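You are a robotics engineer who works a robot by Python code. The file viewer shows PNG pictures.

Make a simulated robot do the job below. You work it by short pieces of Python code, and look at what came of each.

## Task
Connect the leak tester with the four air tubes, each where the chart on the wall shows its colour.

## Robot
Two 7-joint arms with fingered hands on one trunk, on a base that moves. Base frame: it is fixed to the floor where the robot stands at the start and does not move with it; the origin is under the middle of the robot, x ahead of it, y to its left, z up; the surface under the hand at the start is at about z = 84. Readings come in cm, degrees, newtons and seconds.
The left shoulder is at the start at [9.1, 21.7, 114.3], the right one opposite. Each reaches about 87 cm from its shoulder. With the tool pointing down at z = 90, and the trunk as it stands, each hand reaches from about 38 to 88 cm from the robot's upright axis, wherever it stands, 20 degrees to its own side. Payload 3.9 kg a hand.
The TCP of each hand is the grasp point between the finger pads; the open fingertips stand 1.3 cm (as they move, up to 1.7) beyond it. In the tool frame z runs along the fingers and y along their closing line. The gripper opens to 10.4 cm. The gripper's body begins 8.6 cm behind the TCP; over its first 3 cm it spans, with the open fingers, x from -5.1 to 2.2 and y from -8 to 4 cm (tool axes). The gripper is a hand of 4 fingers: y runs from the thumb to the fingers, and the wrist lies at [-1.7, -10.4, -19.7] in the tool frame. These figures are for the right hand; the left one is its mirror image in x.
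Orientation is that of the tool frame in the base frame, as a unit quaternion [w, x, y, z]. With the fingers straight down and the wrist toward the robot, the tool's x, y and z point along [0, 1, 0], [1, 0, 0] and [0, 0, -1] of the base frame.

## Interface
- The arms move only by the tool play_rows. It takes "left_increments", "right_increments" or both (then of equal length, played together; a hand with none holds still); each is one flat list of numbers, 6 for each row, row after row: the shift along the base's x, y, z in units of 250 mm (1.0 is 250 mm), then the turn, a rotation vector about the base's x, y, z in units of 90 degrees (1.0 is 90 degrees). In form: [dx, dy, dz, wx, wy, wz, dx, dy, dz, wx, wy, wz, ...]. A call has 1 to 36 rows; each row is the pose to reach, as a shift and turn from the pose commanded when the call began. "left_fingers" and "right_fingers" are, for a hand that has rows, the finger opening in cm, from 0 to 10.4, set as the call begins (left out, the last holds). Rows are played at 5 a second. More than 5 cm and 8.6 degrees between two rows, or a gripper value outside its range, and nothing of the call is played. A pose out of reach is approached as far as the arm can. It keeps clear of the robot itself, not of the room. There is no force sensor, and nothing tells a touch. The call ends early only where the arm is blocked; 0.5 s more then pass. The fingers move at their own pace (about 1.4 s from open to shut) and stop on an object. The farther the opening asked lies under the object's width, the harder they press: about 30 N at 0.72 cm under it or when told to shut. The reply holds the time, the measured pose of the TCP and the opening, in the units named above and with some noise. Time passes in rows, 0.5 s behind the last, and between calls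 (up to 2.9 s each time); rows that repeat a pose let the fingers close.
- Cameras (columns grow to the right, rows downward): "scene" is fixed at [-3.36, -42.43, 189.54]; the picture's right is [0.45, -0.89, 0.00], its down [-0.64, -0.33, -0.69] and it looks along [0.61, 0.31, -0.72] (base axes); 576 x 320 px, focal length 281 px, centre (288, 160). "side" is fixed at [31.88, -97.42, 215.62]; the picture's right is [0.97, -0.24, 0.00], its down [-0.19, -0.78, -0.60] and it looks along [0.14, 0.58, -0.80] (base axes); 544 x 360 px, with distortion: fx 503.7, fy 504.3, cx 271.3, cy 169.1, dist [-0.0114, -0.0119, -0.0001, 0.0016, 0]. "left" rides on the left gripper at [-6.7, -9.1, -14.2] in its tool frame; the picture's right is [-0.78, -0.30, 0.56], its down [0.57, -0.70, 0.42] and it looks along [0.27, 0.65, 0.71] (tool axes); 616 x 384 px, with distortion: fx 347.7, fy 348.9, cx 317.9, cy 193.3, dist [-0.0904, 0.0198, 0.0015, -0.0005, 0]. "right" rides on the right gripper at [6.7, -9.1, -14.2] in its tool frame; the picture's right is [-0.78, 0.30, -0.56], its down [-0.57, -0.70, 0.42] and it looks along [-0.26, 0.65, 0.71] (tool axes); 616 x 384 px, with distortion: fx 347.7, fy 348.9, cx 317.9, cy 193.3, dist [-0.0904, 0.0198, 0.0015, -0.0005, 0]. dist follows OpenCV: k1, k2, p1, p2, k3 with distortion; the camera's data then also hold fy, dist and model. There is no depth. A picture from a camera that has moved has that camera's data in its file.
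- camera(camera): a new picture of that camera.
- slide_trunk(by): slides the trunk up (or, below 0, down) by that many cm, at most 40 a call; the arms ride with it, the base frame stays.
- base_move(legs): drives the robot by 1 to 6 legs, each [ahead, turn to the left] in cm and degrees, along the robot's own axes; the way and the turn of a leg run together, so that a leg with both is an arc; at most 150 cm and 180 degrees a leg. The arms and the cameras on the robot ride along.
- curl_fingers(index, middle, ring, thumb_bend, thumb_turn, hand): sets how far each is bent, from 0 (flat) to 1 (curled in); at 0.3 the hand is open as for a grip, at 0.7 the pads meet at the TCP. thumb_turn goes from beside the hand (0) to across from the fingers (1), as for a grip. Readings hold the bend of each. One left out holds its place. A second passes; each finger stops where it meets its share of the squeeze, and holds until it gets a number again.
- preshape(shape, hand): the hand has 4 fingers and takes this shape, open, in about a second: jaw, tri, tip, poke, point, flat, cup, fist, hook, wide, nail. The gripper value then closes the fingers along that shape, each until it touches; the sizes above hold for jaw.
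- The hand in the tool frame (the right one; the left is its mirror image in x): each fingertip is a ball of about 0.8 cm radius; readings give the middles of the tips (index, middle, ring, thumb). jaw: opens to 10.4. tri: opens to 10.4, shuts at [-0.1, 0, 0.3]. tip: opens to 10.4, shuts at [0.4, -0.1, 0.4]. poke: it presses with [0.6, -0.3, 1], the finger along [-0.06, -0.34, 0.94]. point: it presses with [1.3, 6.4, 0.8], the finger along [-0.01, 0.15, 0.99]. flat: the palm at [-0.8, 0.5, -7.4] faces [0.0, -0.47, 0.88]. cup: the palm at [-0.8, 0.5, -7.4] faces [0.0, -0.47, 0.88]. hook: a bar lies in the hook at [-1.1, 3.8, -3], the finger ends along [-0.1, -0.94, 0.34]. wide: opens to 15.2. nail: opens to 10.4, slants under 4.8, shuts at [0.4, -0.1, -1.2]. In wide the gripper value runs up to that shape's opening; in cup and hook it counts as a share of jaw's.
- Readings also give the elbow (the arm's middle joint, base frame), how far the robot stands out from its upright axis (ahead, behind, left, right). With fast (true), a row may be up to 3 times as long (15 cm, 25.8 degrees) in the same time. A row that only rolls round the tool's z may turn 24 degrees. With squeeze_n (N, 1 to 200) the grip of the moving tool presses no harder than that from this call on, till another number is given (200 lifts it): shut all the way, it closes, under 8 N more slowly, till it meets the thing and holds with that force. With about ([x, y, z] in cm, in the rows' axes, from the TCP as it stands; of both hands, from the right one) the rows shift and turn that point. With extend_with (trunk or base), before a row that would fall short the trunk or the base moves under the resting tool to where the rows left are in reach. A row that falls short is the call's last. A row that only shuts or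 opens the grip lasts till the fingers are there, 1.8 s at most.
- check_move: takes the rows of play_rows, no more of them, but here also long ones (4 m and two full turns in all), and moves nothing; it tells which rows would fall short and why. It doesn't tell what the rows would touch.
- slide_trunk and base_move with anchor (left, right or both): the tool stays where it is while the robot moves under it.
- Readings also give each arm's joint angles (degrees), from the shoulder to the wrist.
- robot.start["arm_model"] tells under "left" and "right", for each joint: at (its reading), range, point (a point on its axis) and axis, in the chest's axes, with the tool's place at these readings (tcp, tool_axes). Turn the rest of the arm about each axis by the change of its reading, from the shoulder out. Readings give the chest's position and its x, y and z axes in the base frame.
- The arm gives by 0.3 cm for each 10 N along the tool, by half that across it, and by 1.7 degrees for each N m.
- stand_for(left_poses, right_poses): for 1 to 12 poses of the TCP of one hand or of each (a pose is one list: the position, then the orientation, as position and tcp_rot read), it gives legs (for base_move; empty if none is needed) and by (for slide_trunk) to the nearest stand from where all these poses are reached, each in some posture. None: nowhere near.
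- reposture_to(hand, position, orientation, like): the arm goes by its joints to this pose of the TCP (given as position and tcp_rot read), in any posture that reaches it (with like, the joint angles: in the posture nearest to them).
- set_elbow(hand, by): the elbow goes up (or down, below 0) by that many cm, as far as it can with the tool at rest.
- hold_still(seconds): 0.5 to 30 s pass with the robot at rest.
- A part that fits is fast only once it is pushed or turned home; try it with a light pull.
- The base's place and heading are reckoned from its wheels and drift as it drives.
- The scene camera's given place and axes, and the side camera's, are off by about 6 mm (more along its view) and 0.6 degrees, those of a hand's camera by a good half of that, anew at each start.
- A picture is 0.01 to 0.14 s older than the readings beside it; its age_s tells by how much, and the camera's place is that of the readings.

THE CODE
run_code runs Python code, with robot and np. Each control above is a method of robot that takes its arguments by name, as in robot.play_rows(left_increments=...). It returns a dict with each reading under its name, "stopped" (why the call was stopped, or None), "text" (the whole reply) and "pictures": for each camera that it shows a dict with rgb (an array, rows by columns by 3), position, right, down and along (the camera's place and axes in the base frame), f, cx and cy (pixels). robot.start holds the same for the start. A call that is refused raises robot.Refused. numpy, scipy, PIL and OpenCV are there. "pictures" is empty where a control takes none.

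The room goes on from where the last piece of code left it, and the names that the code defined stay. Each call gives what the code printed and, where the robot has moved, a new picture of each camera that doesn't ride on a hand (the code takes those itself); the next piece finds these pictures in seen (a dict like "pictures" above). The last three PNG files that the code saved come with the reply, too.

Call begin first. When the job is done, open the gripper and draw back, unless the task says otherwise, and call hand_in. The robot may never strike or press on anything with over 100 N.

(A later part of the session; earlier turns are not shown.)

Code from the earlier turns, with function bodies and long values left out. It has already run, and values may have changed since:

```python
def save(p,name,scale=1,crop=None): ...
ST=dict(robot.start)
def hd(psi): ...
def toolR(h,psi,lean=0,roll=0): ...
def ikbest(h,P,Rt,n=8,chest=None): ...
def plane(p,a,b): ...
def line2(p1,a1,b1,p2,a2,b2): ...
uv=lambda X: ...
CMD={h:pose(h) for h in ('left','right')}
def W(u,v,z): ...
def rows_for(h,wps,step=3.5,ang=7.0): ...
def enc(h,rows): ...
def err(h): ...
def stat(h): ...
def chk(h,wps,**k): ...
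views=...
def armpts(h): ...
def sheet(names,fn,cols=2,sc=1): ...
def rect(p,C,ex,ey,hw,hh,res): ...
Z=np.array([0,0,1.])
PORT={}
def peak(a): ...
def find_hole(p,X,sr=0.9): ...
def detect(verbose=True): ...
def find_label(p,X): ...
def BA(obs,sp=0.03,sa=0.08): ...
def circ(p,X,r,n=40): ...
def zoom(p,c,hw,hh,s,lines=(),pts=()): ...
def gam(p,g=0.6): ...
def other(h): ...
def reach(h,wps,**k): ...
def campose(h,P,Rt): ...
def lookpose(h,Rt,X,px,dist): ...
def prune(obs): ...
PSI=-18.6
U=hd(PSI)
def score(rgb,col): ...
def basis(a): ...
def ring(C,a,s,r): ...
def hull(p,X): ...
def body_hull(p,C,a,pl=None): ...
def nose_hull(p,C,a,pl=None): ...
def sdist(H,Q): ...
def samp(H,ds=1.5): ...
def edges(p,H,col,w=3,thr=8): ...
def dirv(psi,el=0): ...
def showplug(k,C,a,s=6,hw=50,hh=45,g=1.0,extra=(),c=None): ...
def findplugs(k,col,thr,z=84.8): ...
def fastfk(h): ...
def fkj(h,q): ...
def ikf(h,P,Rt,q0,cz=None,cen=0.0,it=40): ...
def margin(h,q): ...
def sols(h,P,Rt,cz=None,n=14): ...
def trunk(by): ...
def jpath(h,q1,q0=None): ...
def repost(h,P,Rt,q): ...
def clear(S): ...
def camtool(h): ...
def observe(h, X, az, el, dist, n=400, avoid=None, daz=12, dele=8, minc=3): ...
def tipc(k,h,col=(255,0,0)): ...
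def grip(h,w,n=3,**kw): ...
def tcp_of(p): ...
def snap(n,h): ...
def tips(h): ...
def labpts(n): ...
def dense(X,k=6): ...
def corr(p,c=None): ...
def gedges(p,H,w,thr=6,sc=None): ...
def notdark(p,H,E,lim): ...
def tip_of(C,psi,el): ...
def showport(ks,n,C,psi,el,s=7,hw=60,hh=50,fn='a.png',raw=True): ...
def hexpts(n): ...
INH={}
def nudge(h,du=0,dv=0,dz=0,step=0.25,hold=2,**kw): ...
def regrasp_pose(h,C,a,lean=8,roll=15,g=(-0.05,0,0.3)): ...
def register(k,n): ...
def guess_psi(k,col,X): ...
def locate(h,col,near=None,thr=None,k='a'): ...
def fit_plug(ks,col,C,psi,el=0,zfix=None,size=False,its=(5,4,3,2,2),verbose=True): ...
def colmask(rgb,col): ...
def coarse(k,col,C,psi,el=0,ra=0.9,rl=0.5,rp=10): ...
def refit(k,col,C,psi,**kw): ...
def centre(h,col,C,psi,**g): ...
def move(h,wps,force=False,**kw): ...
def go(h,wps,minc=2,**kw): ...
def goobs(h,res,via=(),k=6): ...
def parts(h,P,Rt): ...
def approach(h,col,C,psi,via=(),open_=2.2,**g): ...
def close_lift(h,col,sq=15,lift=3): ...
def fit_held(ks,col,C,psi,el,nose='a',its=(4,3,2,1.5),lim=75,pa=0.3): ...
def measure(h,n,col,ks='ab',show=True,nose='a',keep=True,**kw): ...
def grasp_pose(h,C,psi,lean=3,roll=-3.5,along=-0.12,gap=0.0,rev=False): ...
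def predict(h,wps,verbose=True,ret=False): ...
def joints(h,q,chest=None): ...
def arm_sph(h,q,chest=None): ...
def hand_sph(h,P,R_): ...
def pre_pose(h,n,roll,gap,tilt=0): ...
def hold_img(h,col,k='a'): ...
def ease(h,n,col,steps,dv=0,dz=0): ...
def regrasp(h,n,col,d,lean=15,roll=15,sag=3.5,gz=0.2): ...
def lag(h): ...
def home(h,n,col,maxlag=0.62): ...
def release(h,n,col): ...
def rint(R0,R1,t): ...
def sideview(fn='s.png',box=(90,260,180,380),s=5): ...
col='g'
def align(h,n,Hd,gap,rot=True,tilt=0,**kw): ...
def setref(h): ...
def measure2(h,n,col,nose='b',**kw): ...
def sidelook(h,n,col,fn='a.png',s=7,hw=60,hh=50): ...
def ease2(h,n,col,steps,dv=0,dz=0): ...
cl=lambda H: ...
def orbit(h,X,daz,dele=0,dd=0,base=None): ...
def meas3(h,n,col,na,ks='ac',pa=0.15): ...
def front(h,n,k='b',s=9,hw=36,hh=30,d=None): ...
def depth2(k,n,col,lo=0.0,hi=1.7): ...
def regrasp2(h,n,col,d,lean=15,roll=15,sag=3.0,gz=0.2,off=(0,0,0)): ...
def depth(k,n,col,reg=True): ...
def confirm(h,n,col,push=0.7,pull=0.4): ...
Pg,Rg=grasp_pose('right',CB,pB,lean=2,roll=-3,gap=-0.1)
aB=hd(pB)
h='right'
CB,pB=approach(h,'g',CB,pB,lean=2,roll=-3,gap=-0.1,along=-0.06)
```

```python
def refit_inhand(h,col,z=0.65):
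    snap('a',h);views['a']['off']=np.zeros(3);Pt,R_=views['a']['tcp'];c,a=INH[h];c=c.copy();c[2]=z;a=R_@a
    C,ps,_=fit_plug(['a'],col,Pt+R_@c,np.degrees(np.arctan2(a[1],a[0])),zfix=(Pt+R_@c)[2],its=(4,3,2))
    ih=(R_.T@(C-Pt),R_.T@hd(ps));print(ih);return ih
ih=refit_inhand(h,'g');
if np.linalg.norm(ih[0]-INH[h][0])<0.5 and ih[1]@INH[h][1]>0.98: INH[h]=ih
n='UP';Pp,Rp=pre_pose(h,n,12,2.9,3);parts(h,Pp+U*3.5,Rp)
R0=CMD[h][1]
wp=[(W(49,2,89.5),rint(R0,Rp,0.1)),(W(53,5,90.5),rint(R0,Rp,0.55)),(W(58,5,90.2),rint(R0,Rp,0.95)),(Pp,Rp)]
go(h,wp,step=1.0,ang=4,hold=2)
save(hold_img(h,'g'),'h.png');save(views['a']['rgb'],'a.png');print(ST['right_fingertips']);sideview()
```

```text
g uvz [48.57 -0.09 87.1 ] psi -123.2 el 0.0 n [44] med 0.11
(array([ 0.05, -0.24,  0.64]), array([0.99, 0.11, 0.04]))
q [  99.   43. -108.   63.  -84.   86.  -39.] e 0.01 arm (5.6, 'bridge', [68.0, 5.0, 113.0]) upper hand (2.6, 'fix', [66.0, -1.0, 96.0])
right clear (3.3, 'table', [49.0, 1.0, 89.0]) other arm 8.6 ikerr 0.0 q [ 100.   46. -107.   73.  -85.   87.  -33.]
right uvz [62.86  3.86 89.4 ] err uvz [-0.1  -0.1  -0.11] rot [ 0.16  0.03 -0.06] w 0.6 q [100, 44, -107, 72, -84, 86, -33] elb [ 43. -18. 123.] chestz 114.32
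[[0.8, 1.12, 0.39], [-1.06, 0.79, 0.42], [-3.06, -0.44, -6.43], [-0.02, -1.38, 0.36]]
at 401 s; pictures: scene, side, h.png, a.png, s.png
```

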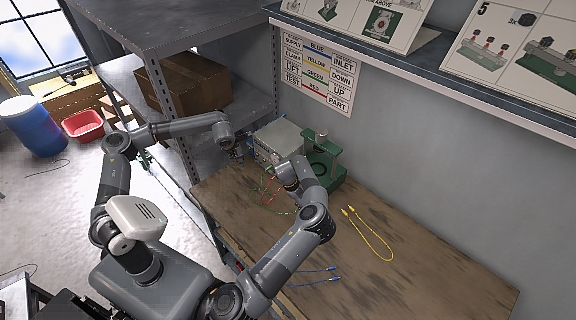

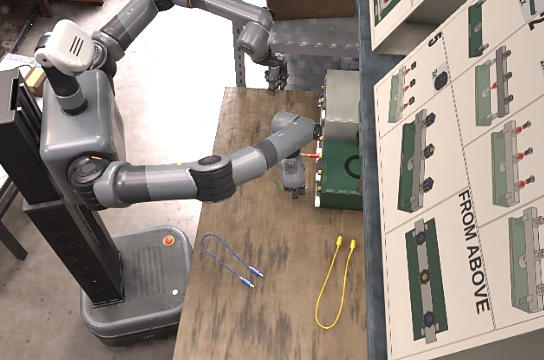

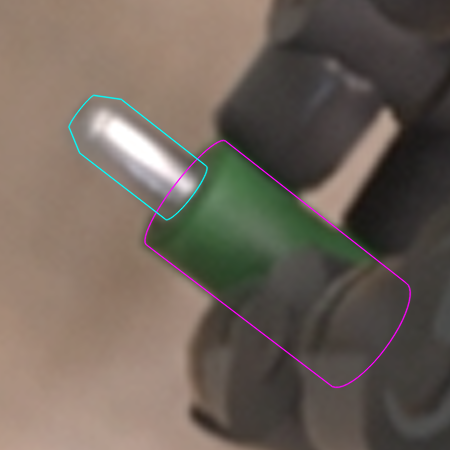

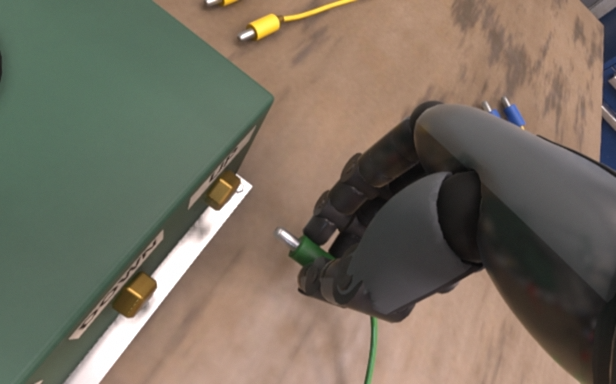

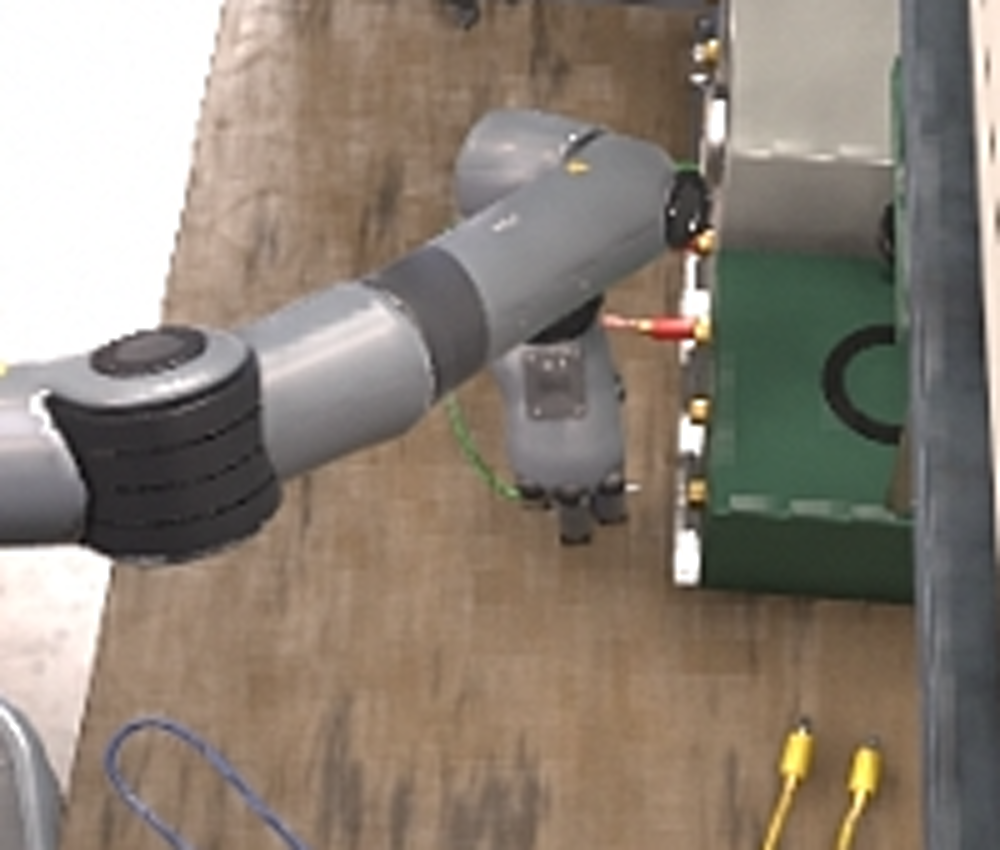

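```python
av=[(W(58,26,89),3),(W(55,20,86),4),(W(50,15,86),3),(W(64,24,89),2.5),(W(64,17,89),2.5),(W(64,30,89),2.5),(W(56,6,88),3)]
res=observe('left',PORT['UP']-U*1.0,106,20,26,n=4000,avoid=av,daz=12,dele=8)
```

```text
obs cost 0.3 [59. 15. 98.] [ 63.  37. -66.  56. -27.  79. -28.] az 103 el 14 d 31 [494. 225.]
at 401 s; pictures: none, as the robot has not moved
```

```python
res+=observe('left',PORT['UP']-U*1.0,104,16,29,n=5000,avoid=av,daz=14,dele=7)
res.sort(key=lambda r:r[0])
for r in res[:6]: print(uv(r[1]).round(),r[3].round(),'az %.0f el %.0f d %.0f'%r[4:7],r[7].round(),end=' ');predict('left',[(r[1],r[2])])
```

```text
obs cost -0.9 [ 63.  15. 100.] [ 58.  39. -62.  64. -28.  59. -44.] az 101 el 16 d 31 [396. 141.]
obs cost -0.7 [ 61.  17. 102.] [ 53.  41. -59.  69. -20.  59. -65.] az 102 el 16 d 33 [393.  84.]
obs cost -0.6 [ 63.  19. 104.] [ 45.  41. -53.  78. -17.  40. -72.] az 105 el 16 d 34 [309.  55.]
[ 63.  15. 100.] [ 58.  39. -62.  64. -28.  59. -44.] az 101 el 16 d 31 [396. 141.] left clear (0.2, 'rack', [35.0, 45.0, 115.0]) other arm 4.0 ikerr 0.0 q [ 57.  39. -61.  64. -29.  59. -44.]
[ 61.  17. 102.] [ 53.  41. -59.  69. -20.  59. -65.] az 102 el 16 d 33 [393.  84.] left clear (-1.0, 'rack', [37.0, 46.0, 116.0]) other arm 4.2 ikerr 0.0 q [ 52.  41. -58.  69. -21.  59. -64.]
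[ 63.  19. 104.] [ 45.  41. -53.  78. -17.  40. -72.] az 105 el 16 d 34 [309.  55.] left clear (-2.1, 'rack', [40.0, 47.0, 113.0]) other arm 4.5 ikerr 0.0 q [ 44.  40. -51.  78. -19.  41. -71.]
[58. 17. 98.] [ 68.  32. -69.  42. -28.  95. -27.] az 100 el 13 d 32 [528. 285.] left clear (2.1, 'tester', [66.0, 36.0, 102.0]) other arm 5.9 ikerr 0.0 q [ 67.  31. -66.  42. -31.  96. -26.]
[ 65.  18. 101.] [ 51.  42. -57.  75. -22.  42. -37.] az 107 el 12 d 33 [371.  87.] left clear (-0.8, 'rack', [38.0, 46.0, 113.0]) other arm 4.0 ikerr 0.0 q [ 50.  42. -56.  74. -23.  43. -36.]
[64. 17. 99.] [ 55.  40. -60.  68. -25.  52. -28.] az 106 el 10 d 32 [392. 140.] left clear (0.1, 'rack', [35.0, 45.0, 115.0]) other arm 4.2 ikerr 0.0 q [ 54.  39. -59.  67. -26.  52. -27.]
at 401 s; pictures: none, as the robot has not moved
```

```python
def best_route(h,res,vias,k=8):
    out=[]
    for i,r in enumerate(res[:k]):
        for j,vf in enumerate(vias):
            wp=vf(r)+[(r[1],r[2])];c,mo,e=predict(h,wp,verbose=False)
            if c>=2.5 and mo>=2.5 and e<0.3: out.append((r[0]-min(c,5)*0.3,i,j,c,mo,wp))
    out.sort(key=lambda t:t[0])
    for o in out[:5]: print(o[:5])
    return out
R0=CMD['left'][1]
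vias=[lambda r:[(W(52,22,102),R0)],lambda r:[(W(50,20,101),rint(R0,r[2],0.3))],lambda r:[(W(52,18,99),rint(R0,r[2],0.5))],lambda r:[(W(48,20,100),R0),(W(52,16,98),rint(R0,r[2],0.7))]]
rt=best_route('left',res,vias,k=12)
for i,r in enumerate(res[:12]): print(i,uv(r[1]).round(),r[3].round(),'az %.0f el %.0f d %.0f'%r[4:7],r[7].round(),clear(arm_sph('left',r[3])))
```

```text
(np.float64(-1.5194261618865534), 3, 1, 3.4, np.float64(5.753900538746252))
(np.float64(-1.5194261618865534), 3, 2, 3.4, np.float64(5.514570466976186))
(np.float64(-1.489354167418756), 8, 0, 3.7, np.float64(4.014665897024346))
(np.float64(-1.3994261618865533), 3, 3, 3.0, np.float64(3.619575774530036))
(np.float64(-1.399354167418756), 8, 1, 3.4, np.float64(4.668092863539224))
0 [ 63.  15. 100.] [ 58.  39. -62.  64. -28.  59. -44.] az 101 el 16 d 31 [396. 141.] (3.7, 'rack', [32.0, 42.0, 102.0])
1 [ 61.  17. 102.] [ 53.  41. -59.  69. -20.  59. -65.] az 102 el 16 d 33 [393.  84.] (3.9, 'rack', [34.0, 42.0, 99.0])
2 [ 63.  19. 104.] [ 45.  41. -53.  78. -17.  40. -72.] az 105 el 16 d 34 [309.  55.] (4.4, 'table', [49.0, 34.0, 93.0])
3 [58. 17. 98.] [ 68.  32. -69.  42. -28.  95. -27.] az 100 el 13 d 32 [528. 285.] (3.7, 'rack', [36.0, 41.0, 104.0])
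4 [ 65.  18. 101.] [ 51.  42. -57.  75. -22.  42. -37.] az 107 el 12 d 33 [371.  87.] (4.8, 'rack', [34.0, 41.0, 99.0])
5 [64. 17. 99.] [ 55.  40. -60.  68. -25.  52. -28.] az 106 el 10 d 32 [392. 140.] (4.2, 'rack', [31.0, 42.0, 101.0])
6 [ 65.  18. 103.] [ 53.  37. -56.  63. -18.  57. -58.] az 99 el 15 d 33 [358.  58.] (4.3, 'rack', [31.0, 42.0, 100.0])
7 [ 60.  18. 101.] [ 64.  32. -60.  45. -24.  90.  -7.] az 104 el 13 d 33 [536. 243.] (3.4, 'rack', [35.0, 41.0, 103.0])
8 [61. 17. 97.] [ 68.  33. -65.  47. -33.  83.   6.] az 105 el 15 d 33 [424. 278.] (3.7, 'rack', [36.0, 41.0, 106.0])
9 [ 61.  17. 100.] [ 51.  50. -61.  85. -29.  38. -41.] az 111 el 15 d 34 [381. 144.] (4.5, 'rack', [35.0, 41.0, 100.0])
10 [57. 13. 96.] [ 57.  48. -67.  81. -32.  54. -22.] az 115 el 13 d 31 [471. 252.] (4.2, 'rack', [33.0, 42.0, 102.0])
11 [56. 14. 97.] [ 55.  55. -67.  91. -36.  42. -30.] az 118 el 16 d 33 [454. 218.] (4.7, 'rack', [34.0, 41.0, 102.0])
at 401 s; pictures: none, as the robot has not moved
```

```python
def go_safe(h,wps,minc=2,chunk=4,step=2.5,ang=6,**kw):
    rows=rows_for(h,wps,step,ang)
    while rows:
        part,rows=rows[:chunk],rows[chunk:]
        c,mo,e=predict(h,part,verbose=False)
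        if c<minc or mo<2 or e>0.5: raise RuntimeError('STOP predicted %s %s %s'%(c,mo,e))
        if not reach(h,part): raise RuntimeError('reach')
        move(h,part,force=True,quiet=True,step=5,ang=8.5,**kw);kw.pop('fingers',None)
        print(h,'arm',clear(arm_sph(h,np.array(ST[h+'_joint angles']))),'elb',uv(np.array(ST[h+'_elbow'])).round() if h+'_elbow' in ST else '')
    stat(h)
go_safe('left',rt[0][5],minc=2.5)
robot.hold_still(seconds=0.5)
snap('b','left');save(views['b']['rgb'],'b.png')
```

```text
left arm (4.0, 'rack', [32.0, 42.0, 125.0]) elb [ 21.  44. 124.]
left arm (3.9, 'rack', [34.0, 41.0, 122.0]) elb [ 23.  43. 122.]
left arm (2.9, 'rack', [36.0, 41.0, 118.0]) elb [ 25.  41. 118.]
left arm (2.6, 'rack', [37.0, 42.0, 113.0]) elb [ 25.  40. 114.]
left arm (2.6, 'rack', [36.0, 42.0, 107.0]) elb [ 25.  40. 110.]
left arm (2.7, 'rack', [35.0, 42.0, 105.0]) elb [ 25.  40. 108.]
left uvz [57.7  16.64 97.91] err uvz [-0.08  0.03  0.09] rot [-0.02  0.1  -0.26] w 2.56 q [68, 34, -70, 45, -26, 94, -27] elb [ 25.  40. 108.] chestz 114.32
at 410 s; pictures: scene, side, b.png
```

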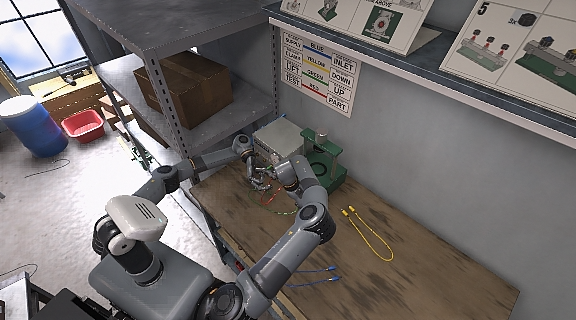

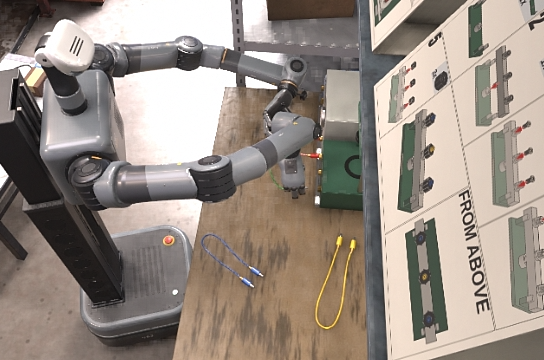

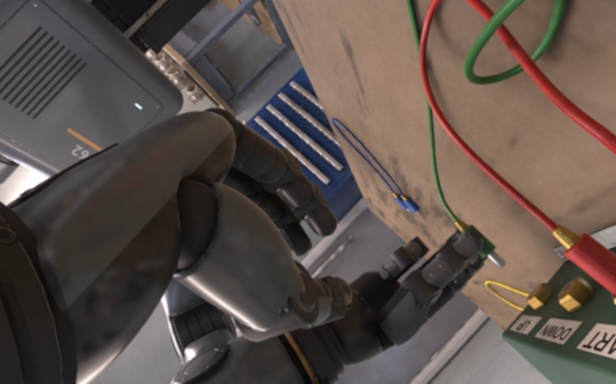

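```python
PL_obs=CMD['left']
Hd=measure(h,n,col,nose='ab',its=(5,4,3,2,1.5),pa=0.1)
```

```text
reg a UP graz 8 px [-1.16  1.95] off uvz [ 0.01 -0.11  0.04] n [73, 132] med 0.23
reg b UP graz 13 px [0.78 0.05] off uvz [-0.04 -0.02  0.03] n [42, 53] med 0.25
held uvz [63.08  4.29 88.9 ] yaw 0.8 el 4.9 n [(27, 24), (30, 26)] med 0.25
TIP-PORT [-2.87 -0.02  0.05] in tool [ 0.01 -0.2   0.76] [1.   0.08 0.01] tcp(cam)-cmd [0.05 0.07 0.06]
at 410 s; pictures: a.png
```

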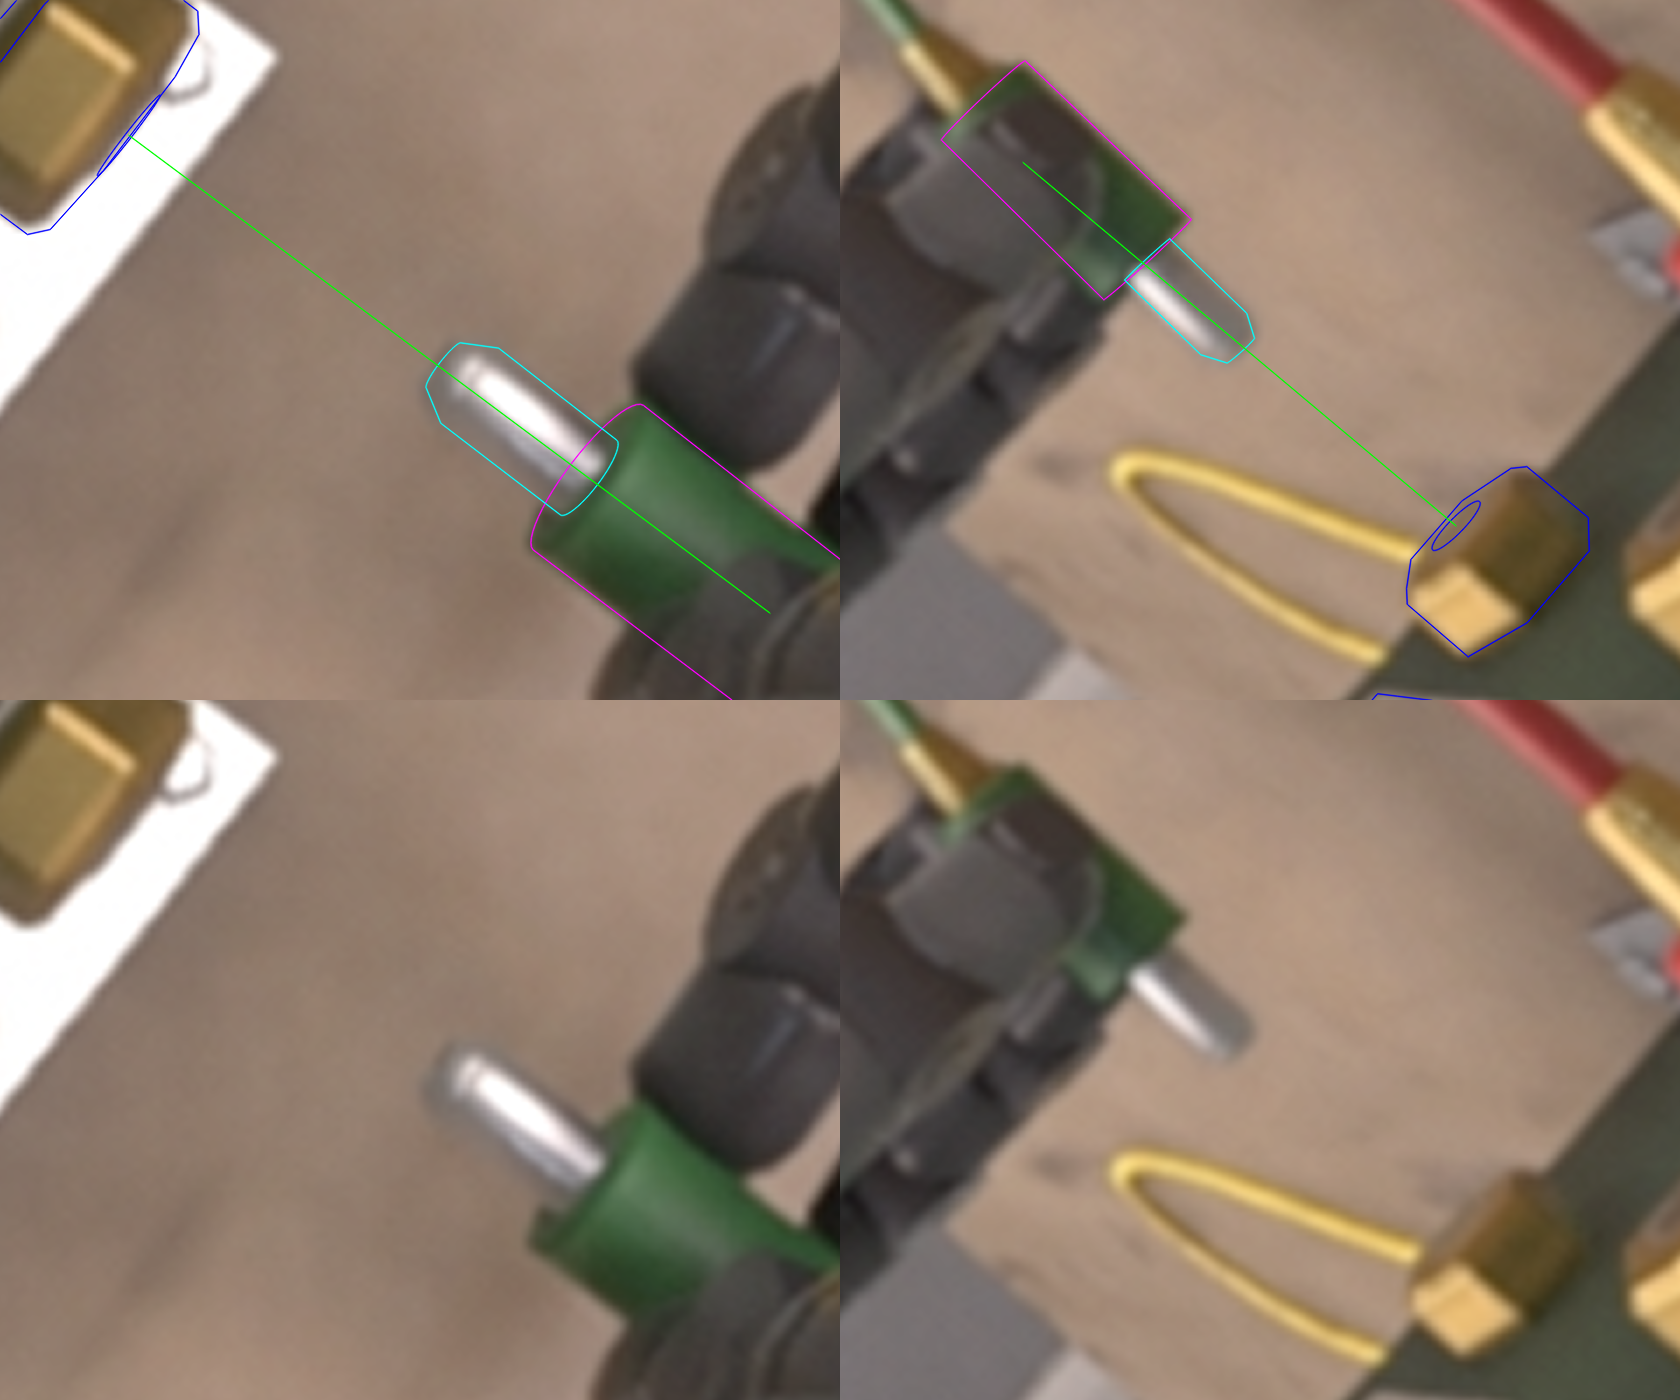

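```python
align(h,n,Hd,1.2,tilt=2);parts(h,CMD[h][0]+U*2,CMD[h][1])
Hd=measure(h,n,col,nose='ab',its=(4,3,2,1.5),pa=0.1)
```

```text
right uvz [64.67  3.97 89.57] err uvz [ 0.03 -0.04 -0.02] rot [-0.04 -0.23  0.2 ] w 0.56 q [98, 42, -107, 64, -83, 88, -39] elb [ 44. -17. 122.] chestz 114.32
q [  97.   41. -107.   59.  -82.   88.  -42.] e 0.00 arm (4.5, 'bridge', [69.0, 5.0, 113.0]) upper hand (2.3, 'fix', [67.0, -0.0, 96.0])
reg a UP graz -1 px [-1.02  0.85] off uvz [-0.01 -0.06  0.03] n [71] med 0.35
reg b UP graz 13 px [0.69 0.1 ] off uvz [-0.04 -0.01  0.03] n [45, 53] med 0.26
held uvz [64.81  4.31 88.9 ] yaw -0.3 el 1.7 n [(26, 24), (30, 26)] med 0.21
TIP-PORT [-1.13 -0.04 -0.1 ] in tool [ 0.06 -0.23  0.71] [1.   0.1  0.02] tcp(cam)-cmd [ 0.11 -0.02 -0.06]
at 411 s; pictures: scene, side, a.png
```

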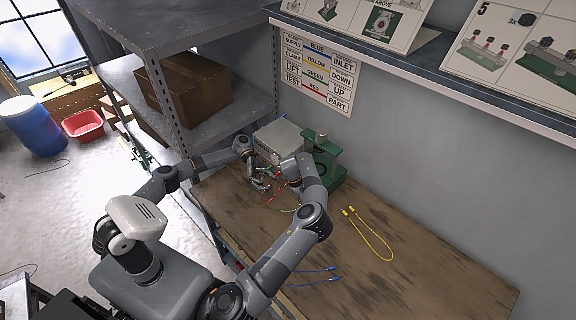

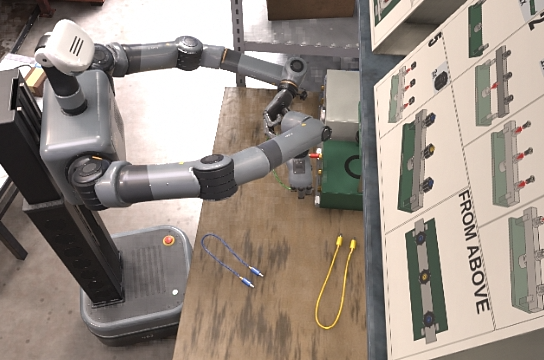

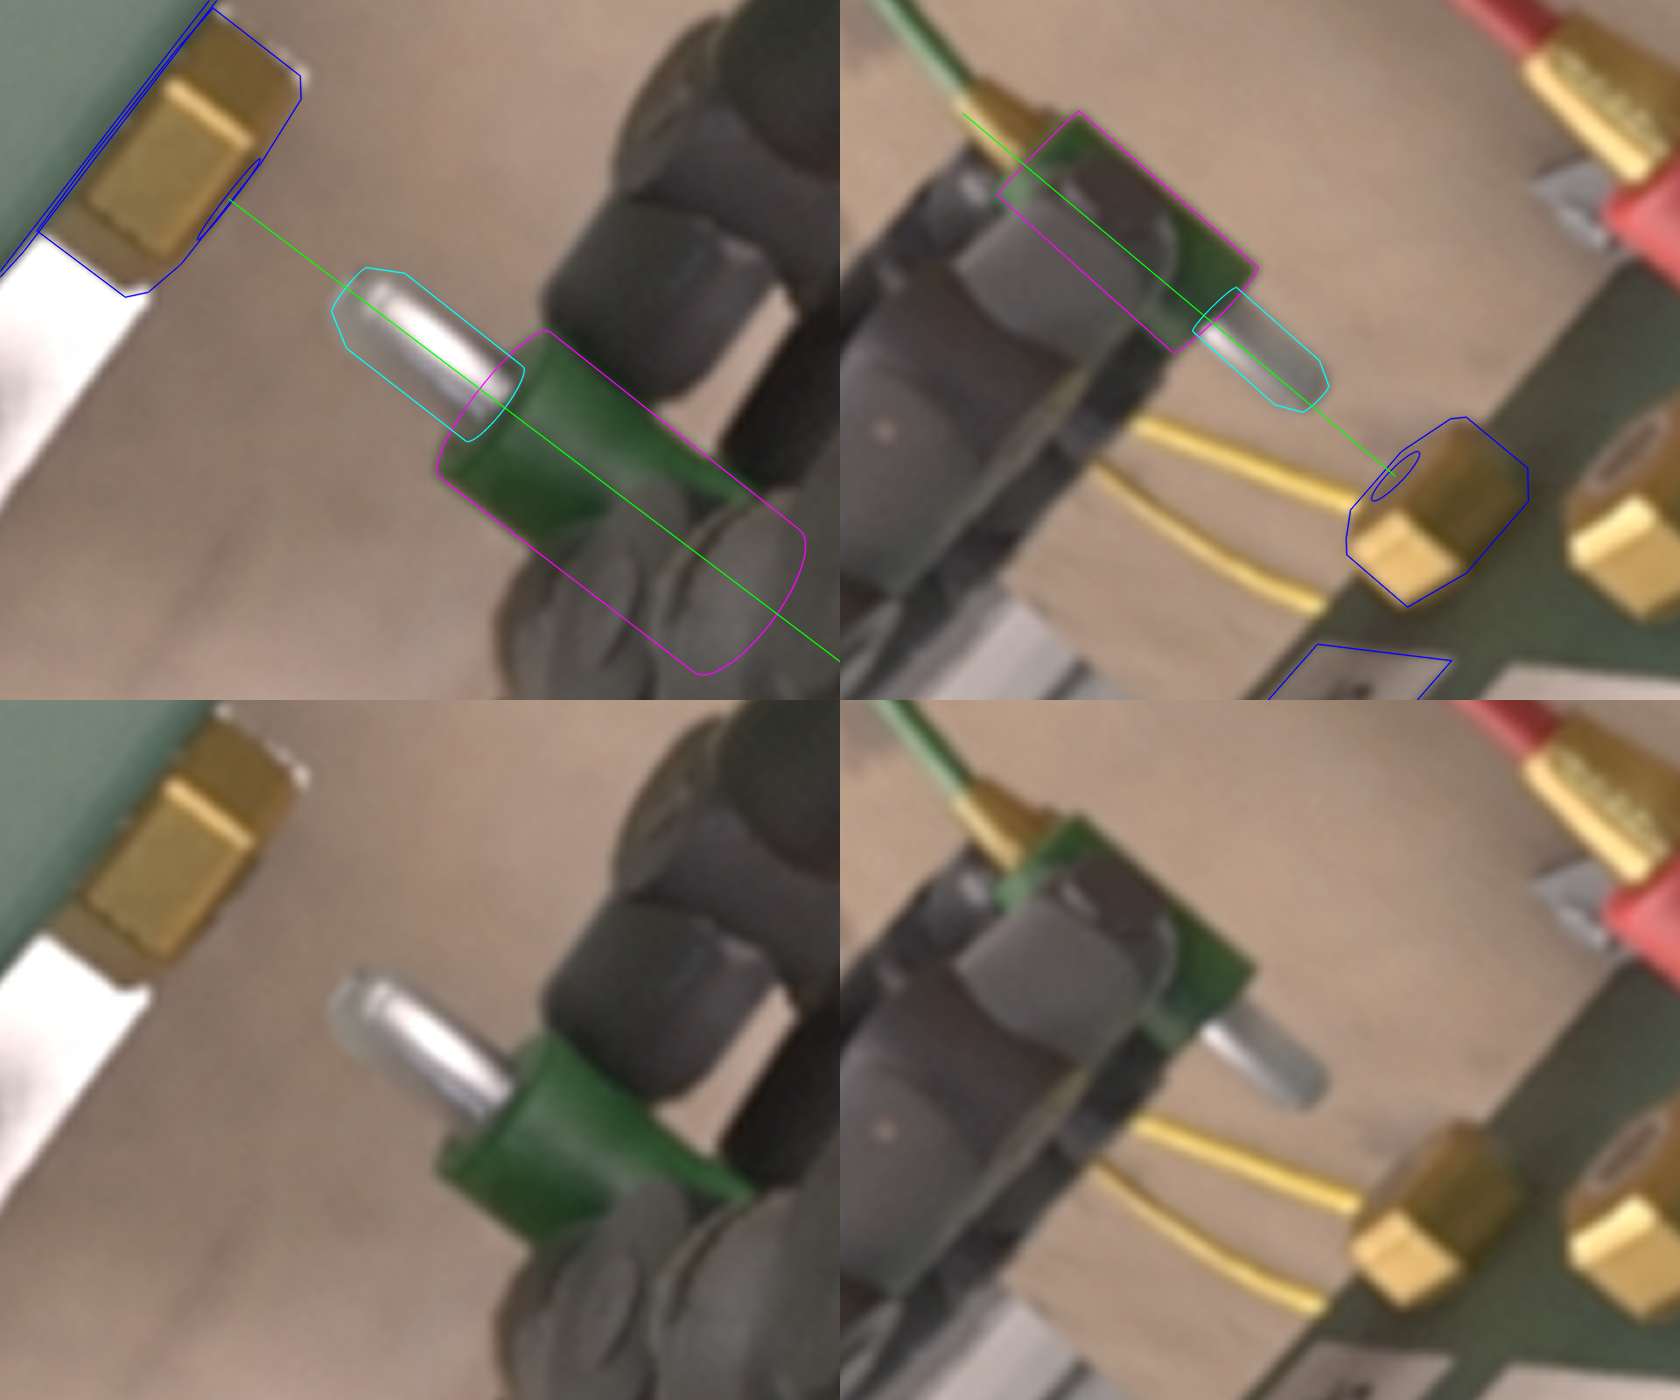

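```python
nudge(h,0.75,0.03,0.09,step=0.25,hold=3)
Hd=measure(h,n,col,nose='ab',its=(3,2,1.5),pa=0.1,show=False);e=uv(tip_of(*Hd)-PORT[n])
if abs(e[1])<0.12 and abs(e[2])<0.12:
    d=ease(h,n,col,[-e[0]+0.1,0.25,0.25],dv=-e[1]*0.6,dz=-e[2]*0.6)
else: showport('ab',n,*Hd)
```

```text
right uvz [65.43  4.14 89.67] err uvz [ 0.03  0.09 -0.01] rot [-0.04 -0.23  0.2 ] w 0.56 q [98, 41, -106, 62, -82, 88, -40] elb [ 44. -17. 122.] chestz 114.32
reg a UP graz -4 px [-1.99  1.06] off uvz [-0.05 -0.1   0.04] n [72] med 0.30
reg b UP graz 13 px [0.7  0.01] off uvz [-0.03 -0.01  0.03] n [42, 52] med 0.20
held uvz [65.49  4.42 89.03] yaw 0.0 el 1.9 n [(25, 22), (33, 24)] med 0.25
TIP-PORT [-0.44  0.08  0.04] in tool [ 0.05 -0.21  0.75] [1.   0.09 0.01] tcp(cam)-cmd [ 0.09  0.11 -0.01]
right uvz [66.    4.09 89.59] err uvz [ 0.07  0.09 -0.07] rot [ 0.07 -0.2   0.21] w 0.56 q [98, 40, -106, 60, -82, 88, -41] elb [ 44. -17. 122.] chestz 114.32
reg b UP graz 13 px [ 0.34 -0.12] off uvz [-0.01 -0.01  0.02] n [47, 49] med 0.33
DEPTH front 0.18 (13) rear 0.18 (18) both 0.18
[[0.8, 1.12, 0.39], [-1.06, 0.79, 0.42], [-3.06, -0.44, -6.43], [-0.01, -1.43, 0.24]]
right uvz [66.14  3.96 89.71] err uvz [-0.05 -0.03  0.05] rot [ 0.07 -0.22  0.32] w 0.56 q [98, 40, -106, 60, -82, 88, -42] elb [ 44. -17. 122.] chestz 114.32
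reg b UP graz 13 px [ 0.51 -0.03] off uvz [-0.02 -0.01  0.03] n [42, 51] med 0.29
DEPTH front 0.28 (13) rear 0.28 (19) both 0.28
[[0.75, 1.02, 0.24], [-1.06, 0.79, 0.42], [-3.06, -0.44, -6.43], [-0.01, -1.43, 0.24]]
right uvz [66.36  3.92 89.68] err uvz [-0.08 -0.08  0.02] rot [ 0.02  0.06 -0.11] w 0.56 q [97, 40, -106, 58, -82, 89, -42] elb [ 44. -17. 121.] chestz 114.32
reg b UP graz 13 px [ 0.64 -0.03] off uvz [-0.03 -0.01  0.03] n [46, 52] med 0.29
DEPTH front 0.44 (13) rear 0.46 (19) both 0.44
[[0.75, 1.02, 0.24], [-1.06, 0.79, 0.42], [-3.06, -0.44, -6.43], [-0.01, -1.43, 0.24]]
at 416 s; pictures: scene, side, a.png
```

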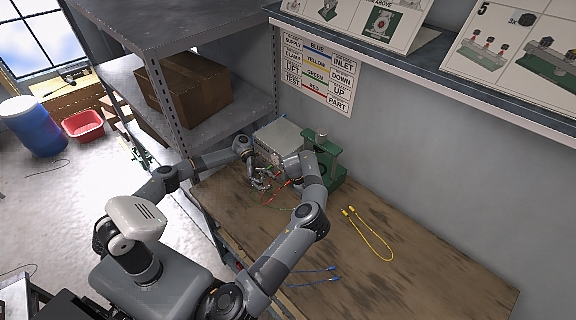

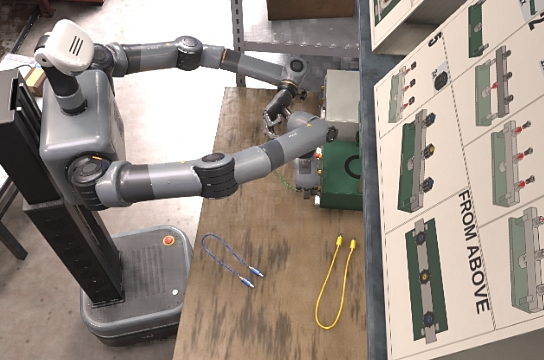

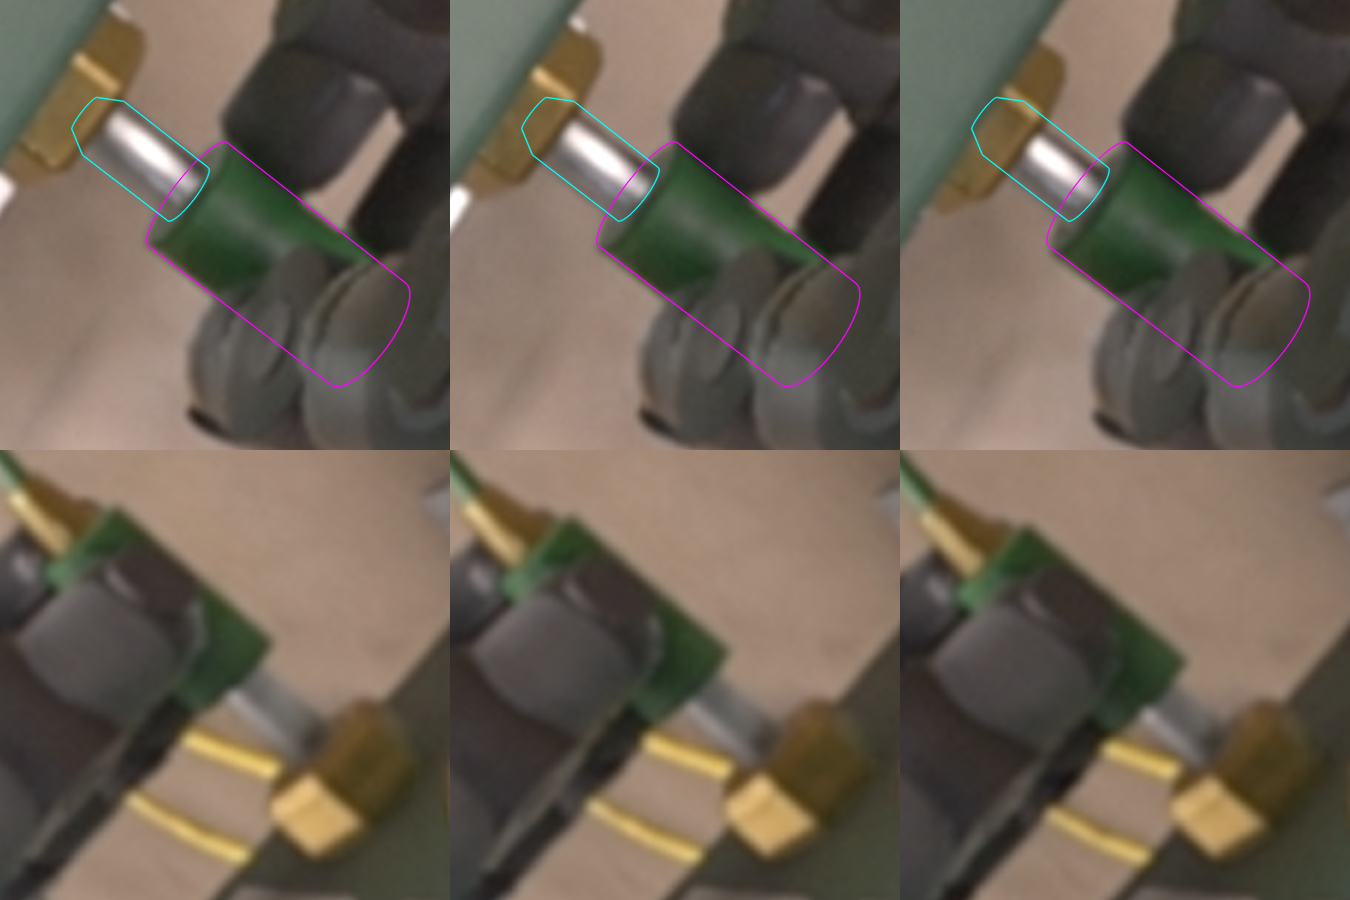

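```python
d=ease(h,n,col,[0.2,0.15])
a_=dirv(PSI,3);C=PORT[n]+U*d-a_*2.675
for ln in (8,12,15):
    Pq,Rq=regrasp_pose(h,C,a_,lean=ln,roll=12,g=(0,0,0.2));predict(h,[(Pq,Rq)])
```

```text
right uvz [66.57  3.99 89.72] err uvz [-0.06 -0.    0.06] rot [-0.06 -0.07 -0.24] w 0.55 q [97, 39, -106, 58, -82, 89, -42] elb [ 44. -16. 122.] chestz 114.32
reg b UP graz 13 px [0.47 0.09] off uvz [-0.03 -0.01  0.02] n [44, 52] med 0.25
DEPTH front 0.64 (14) rear 0.66 (20) both 0.66
[[0.75, 1.02, 0.24], [-1.06, 0.79, 0.42], [-3.06, -0.44, -6.43], [-0.01, -1.43, 0.24]]
right uvz [66.59  3.95 89.72] err uvz [-0.2  -0.04  0.06] rot [-0.2   0.01 -0.12] w 0.55 q [97, 39, -106, 57, -82, 89, -43] elb [ 43. -16. 122.] chestz 114.37
reg b UP graz 13 px [ 0.43 -0.01] off uvz [-0.02 -0.01  0.02] n [46, 48] med 0.30
DEPTH front 0.76 (14) rear 0.78 (23) both 0.78
[[0.75, 1.02, 0.24], [-1.06, 0.79, 0.42], [-3.06, -0.44, -6.43], [-0.01, -1.43, 0.24]]
right clear (0.9, 'fix', [68.0, -0.0, 92.0]) other arm 6.5 ikerr 0.0 q [  98.   41. -108.   63.  -85.   86.  -30.]
right clear (1.0, 'fix', [67.0, -0.0, 92.0]) other arm 5.9 ikerr 0.0 q [  99.   42. -109.   66.  -87.   84.  -24.]
right clear (0.9, 'fix', [68.0, -0.0, 92.0]) other arm 5.5 ikerr 0.0 q [ 100.   42. -109.   69.  -89.   83.  -20.]
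at 417 s; pictures: scene, side, a.png
```

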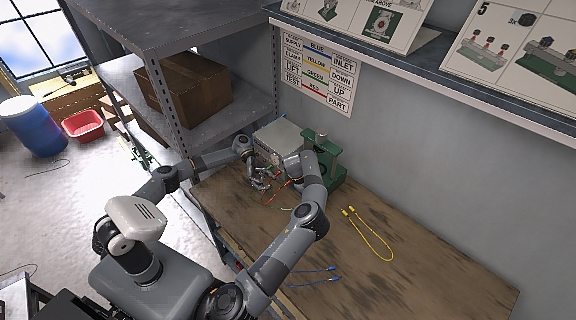

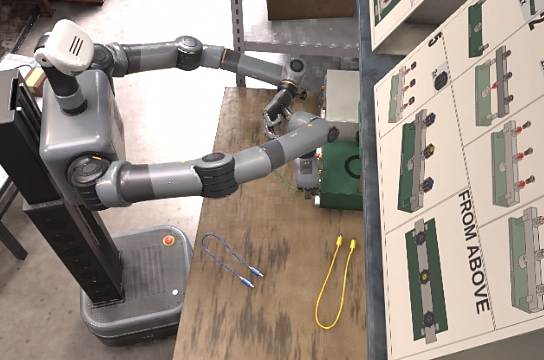

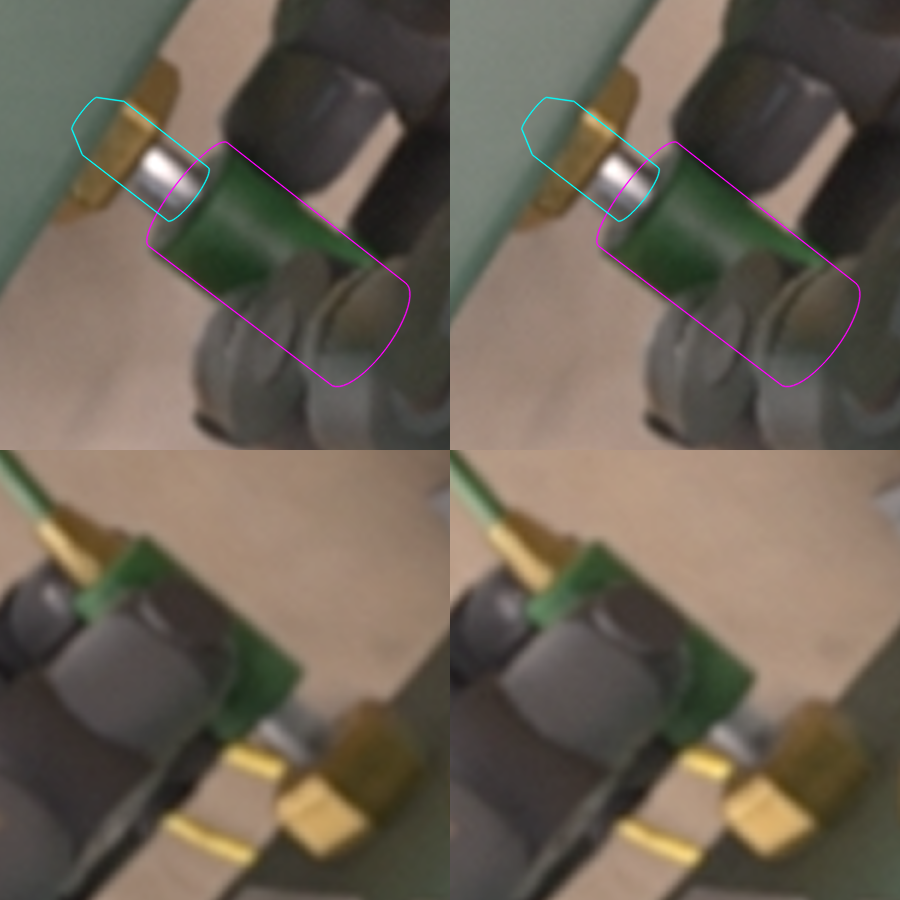

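```python
regrasp2(h,n,col,0.76,lean=14,roll=12,off=(0.1,0.05,0))
```

```text
q [  99.   41. -109.   66.  -88.   83.  -23.] e 0.00 arm (7.4, 'bridge', [66.0, 6.0, 112.0]) upper hand (3.0, 'fix', [65.0, -0.0, 96.0])
right clear (1.1, 'fix', [67.0, -0.0, 92.0]) other arm 5.6 ikerr 0.0 q [  99.   42. -109.   68.  -89.   83.  -21.]
right uvz [66.79  3.95 89.6 ] err uvz [ 0.1  -0.05 -0.06] rot [-0.06 -0.08 -0.13] w 2.3 q [97, 39, -106, 57, -82, 89, -43] elb [ 44. -16. 121.] chestz 114.33
[[0.86, 1.91, 0.34], [-1.11, 1.9, 0.39], [-3.02, -0.71, -5.33], [0.05, -1.97, 0.32]] [0.62, 0.61, 0.95, 0.61, 1.0]
right clear (1.2, 'fix', [67.0, -0.0, 92.0]) other arm 5.6 ikerr 0.0 q [ 100.   42. -109.   69.  -89.   83.  -21.]
right uvz [66.57  4.2  88.98] err uvz [ 0.03 -0.05 -0.15] rot [-0.13  0.07  0.08] w 2.3 q [100, 41, -109, 68, -89, 83, -22] elb [ 43. -17. 123.] chestz 114.33
reg b UP graz 13 px [ 0.15 -0.05] off uvz [-0.   -0.    0.01] n [47, 40] med 0.40
DEPTH front 0.78 (13) rear 0.82 (16) both 0.80
at 422 s; pictures: scene, side, a.png, h.png
```

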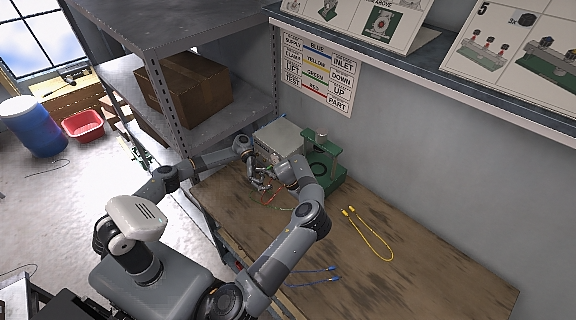

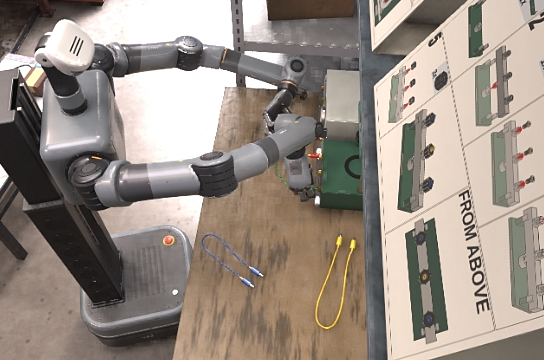

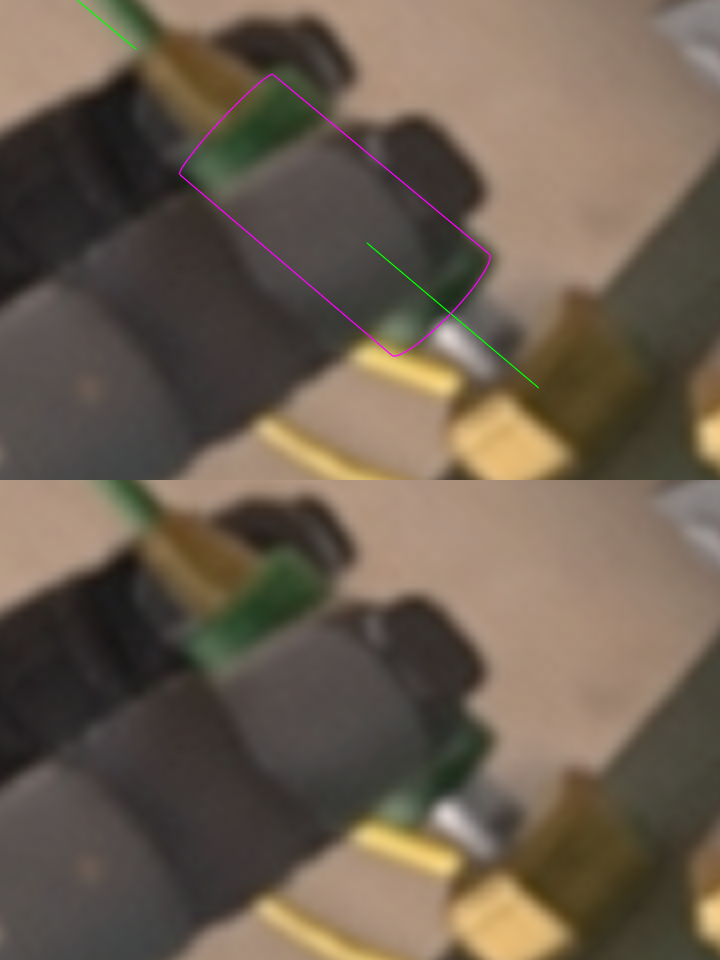

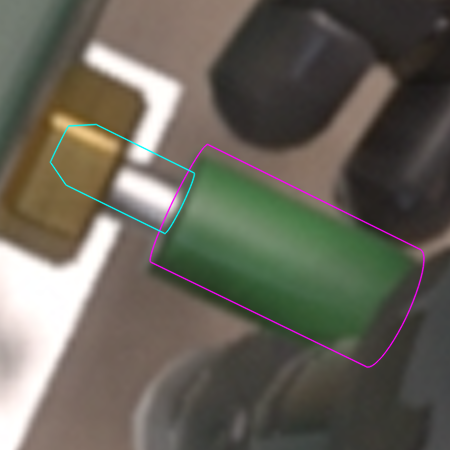

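```python
nudge(h,0,0.08,0,quiet=True)
d=home(h,n,col)
if d>1.3: print(confirm(h,n,col))
```

```text
right uvz [66.59  4.21 89.12] err uvz [ 0.05 -0.12 -0.01] rot [-0.14 -0.04  0.2 ] w 0.76 q [100, 41, -109, 68, -89, 84, -22] elb [ 43. -17. 123.] chestz 114.33
[[0.78, 1.16, 0.38], [-1.15, 1.06, 0.3], [-3.06, -0.63, -6.37], [-0.03, -1.25, 0.14]] [0.67, 0.69, 1.0, 0.66, 1.0]
reg b UP graz 13 px [0.38 0.03] off uvz [-0.02 -0.01  0.02] n [43, 46] med 0.27
DEPTH front 0.76 (13) rear 0.78 (14) both 0.76
push 0.35 lag 0.23 depth 0.76 0.76
reg b UP graz 13 px [1.61 0.65] off uvz [-0.11 -0.03  0.03] n [38, 43] med 0.32
DEPTH front 0.94 (13) rear 0.98 (14) both 0.96
push 0.70 lag 0.43 depth 0.96 0.76
reg b UP graz 13 px [1.57 0.61] off uvz [-0.11 -0.03  0.04] n [36, 48] med 0.36
DEPTH front 0.98 (13) rear 1.02 (14) both 1.00
push 0.90 lag 0.58 depth 1.00 0.76
reg b UP graz 13 px [1.43 0.46] off uvz [-0.09 -0.03  0.04] n [38, 38] med 0.40
DEPTH front 1.42 (12) rear 1.40 (13) both 1.40
push 1.10 lag 0.49 depth 1.40 0.76
reg b UP graz 13 px [-0.51  0.43] off uvz [ 0.    0.01 -0.05] n [31, 39] med 0.38
DEPTH front 1.48 (15) rear 1.46 (14) both 1.46
PULL lag 0.14 depth 1.46
reg b UP graz 13 px [0.68 0.96] off uvz [-0.08 -0.01 -0.03] n [41, 38] med 0.30
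DEPTH front 1.50 (15) rear 1.48 (14) both 1.50
push lag 0.52
reg b UP graz 13 px [-0.12 -0.23] off uvz [0.02 0.   0.01] n [47, 38] med 0.33
DEPTH front 1.50 (15) rear 1.52 (14) both 1.50
pull lag 0.41
(np.float64(1.5), np.float64(1.5))
at 434 s; pictures: scene, side, a.png
```

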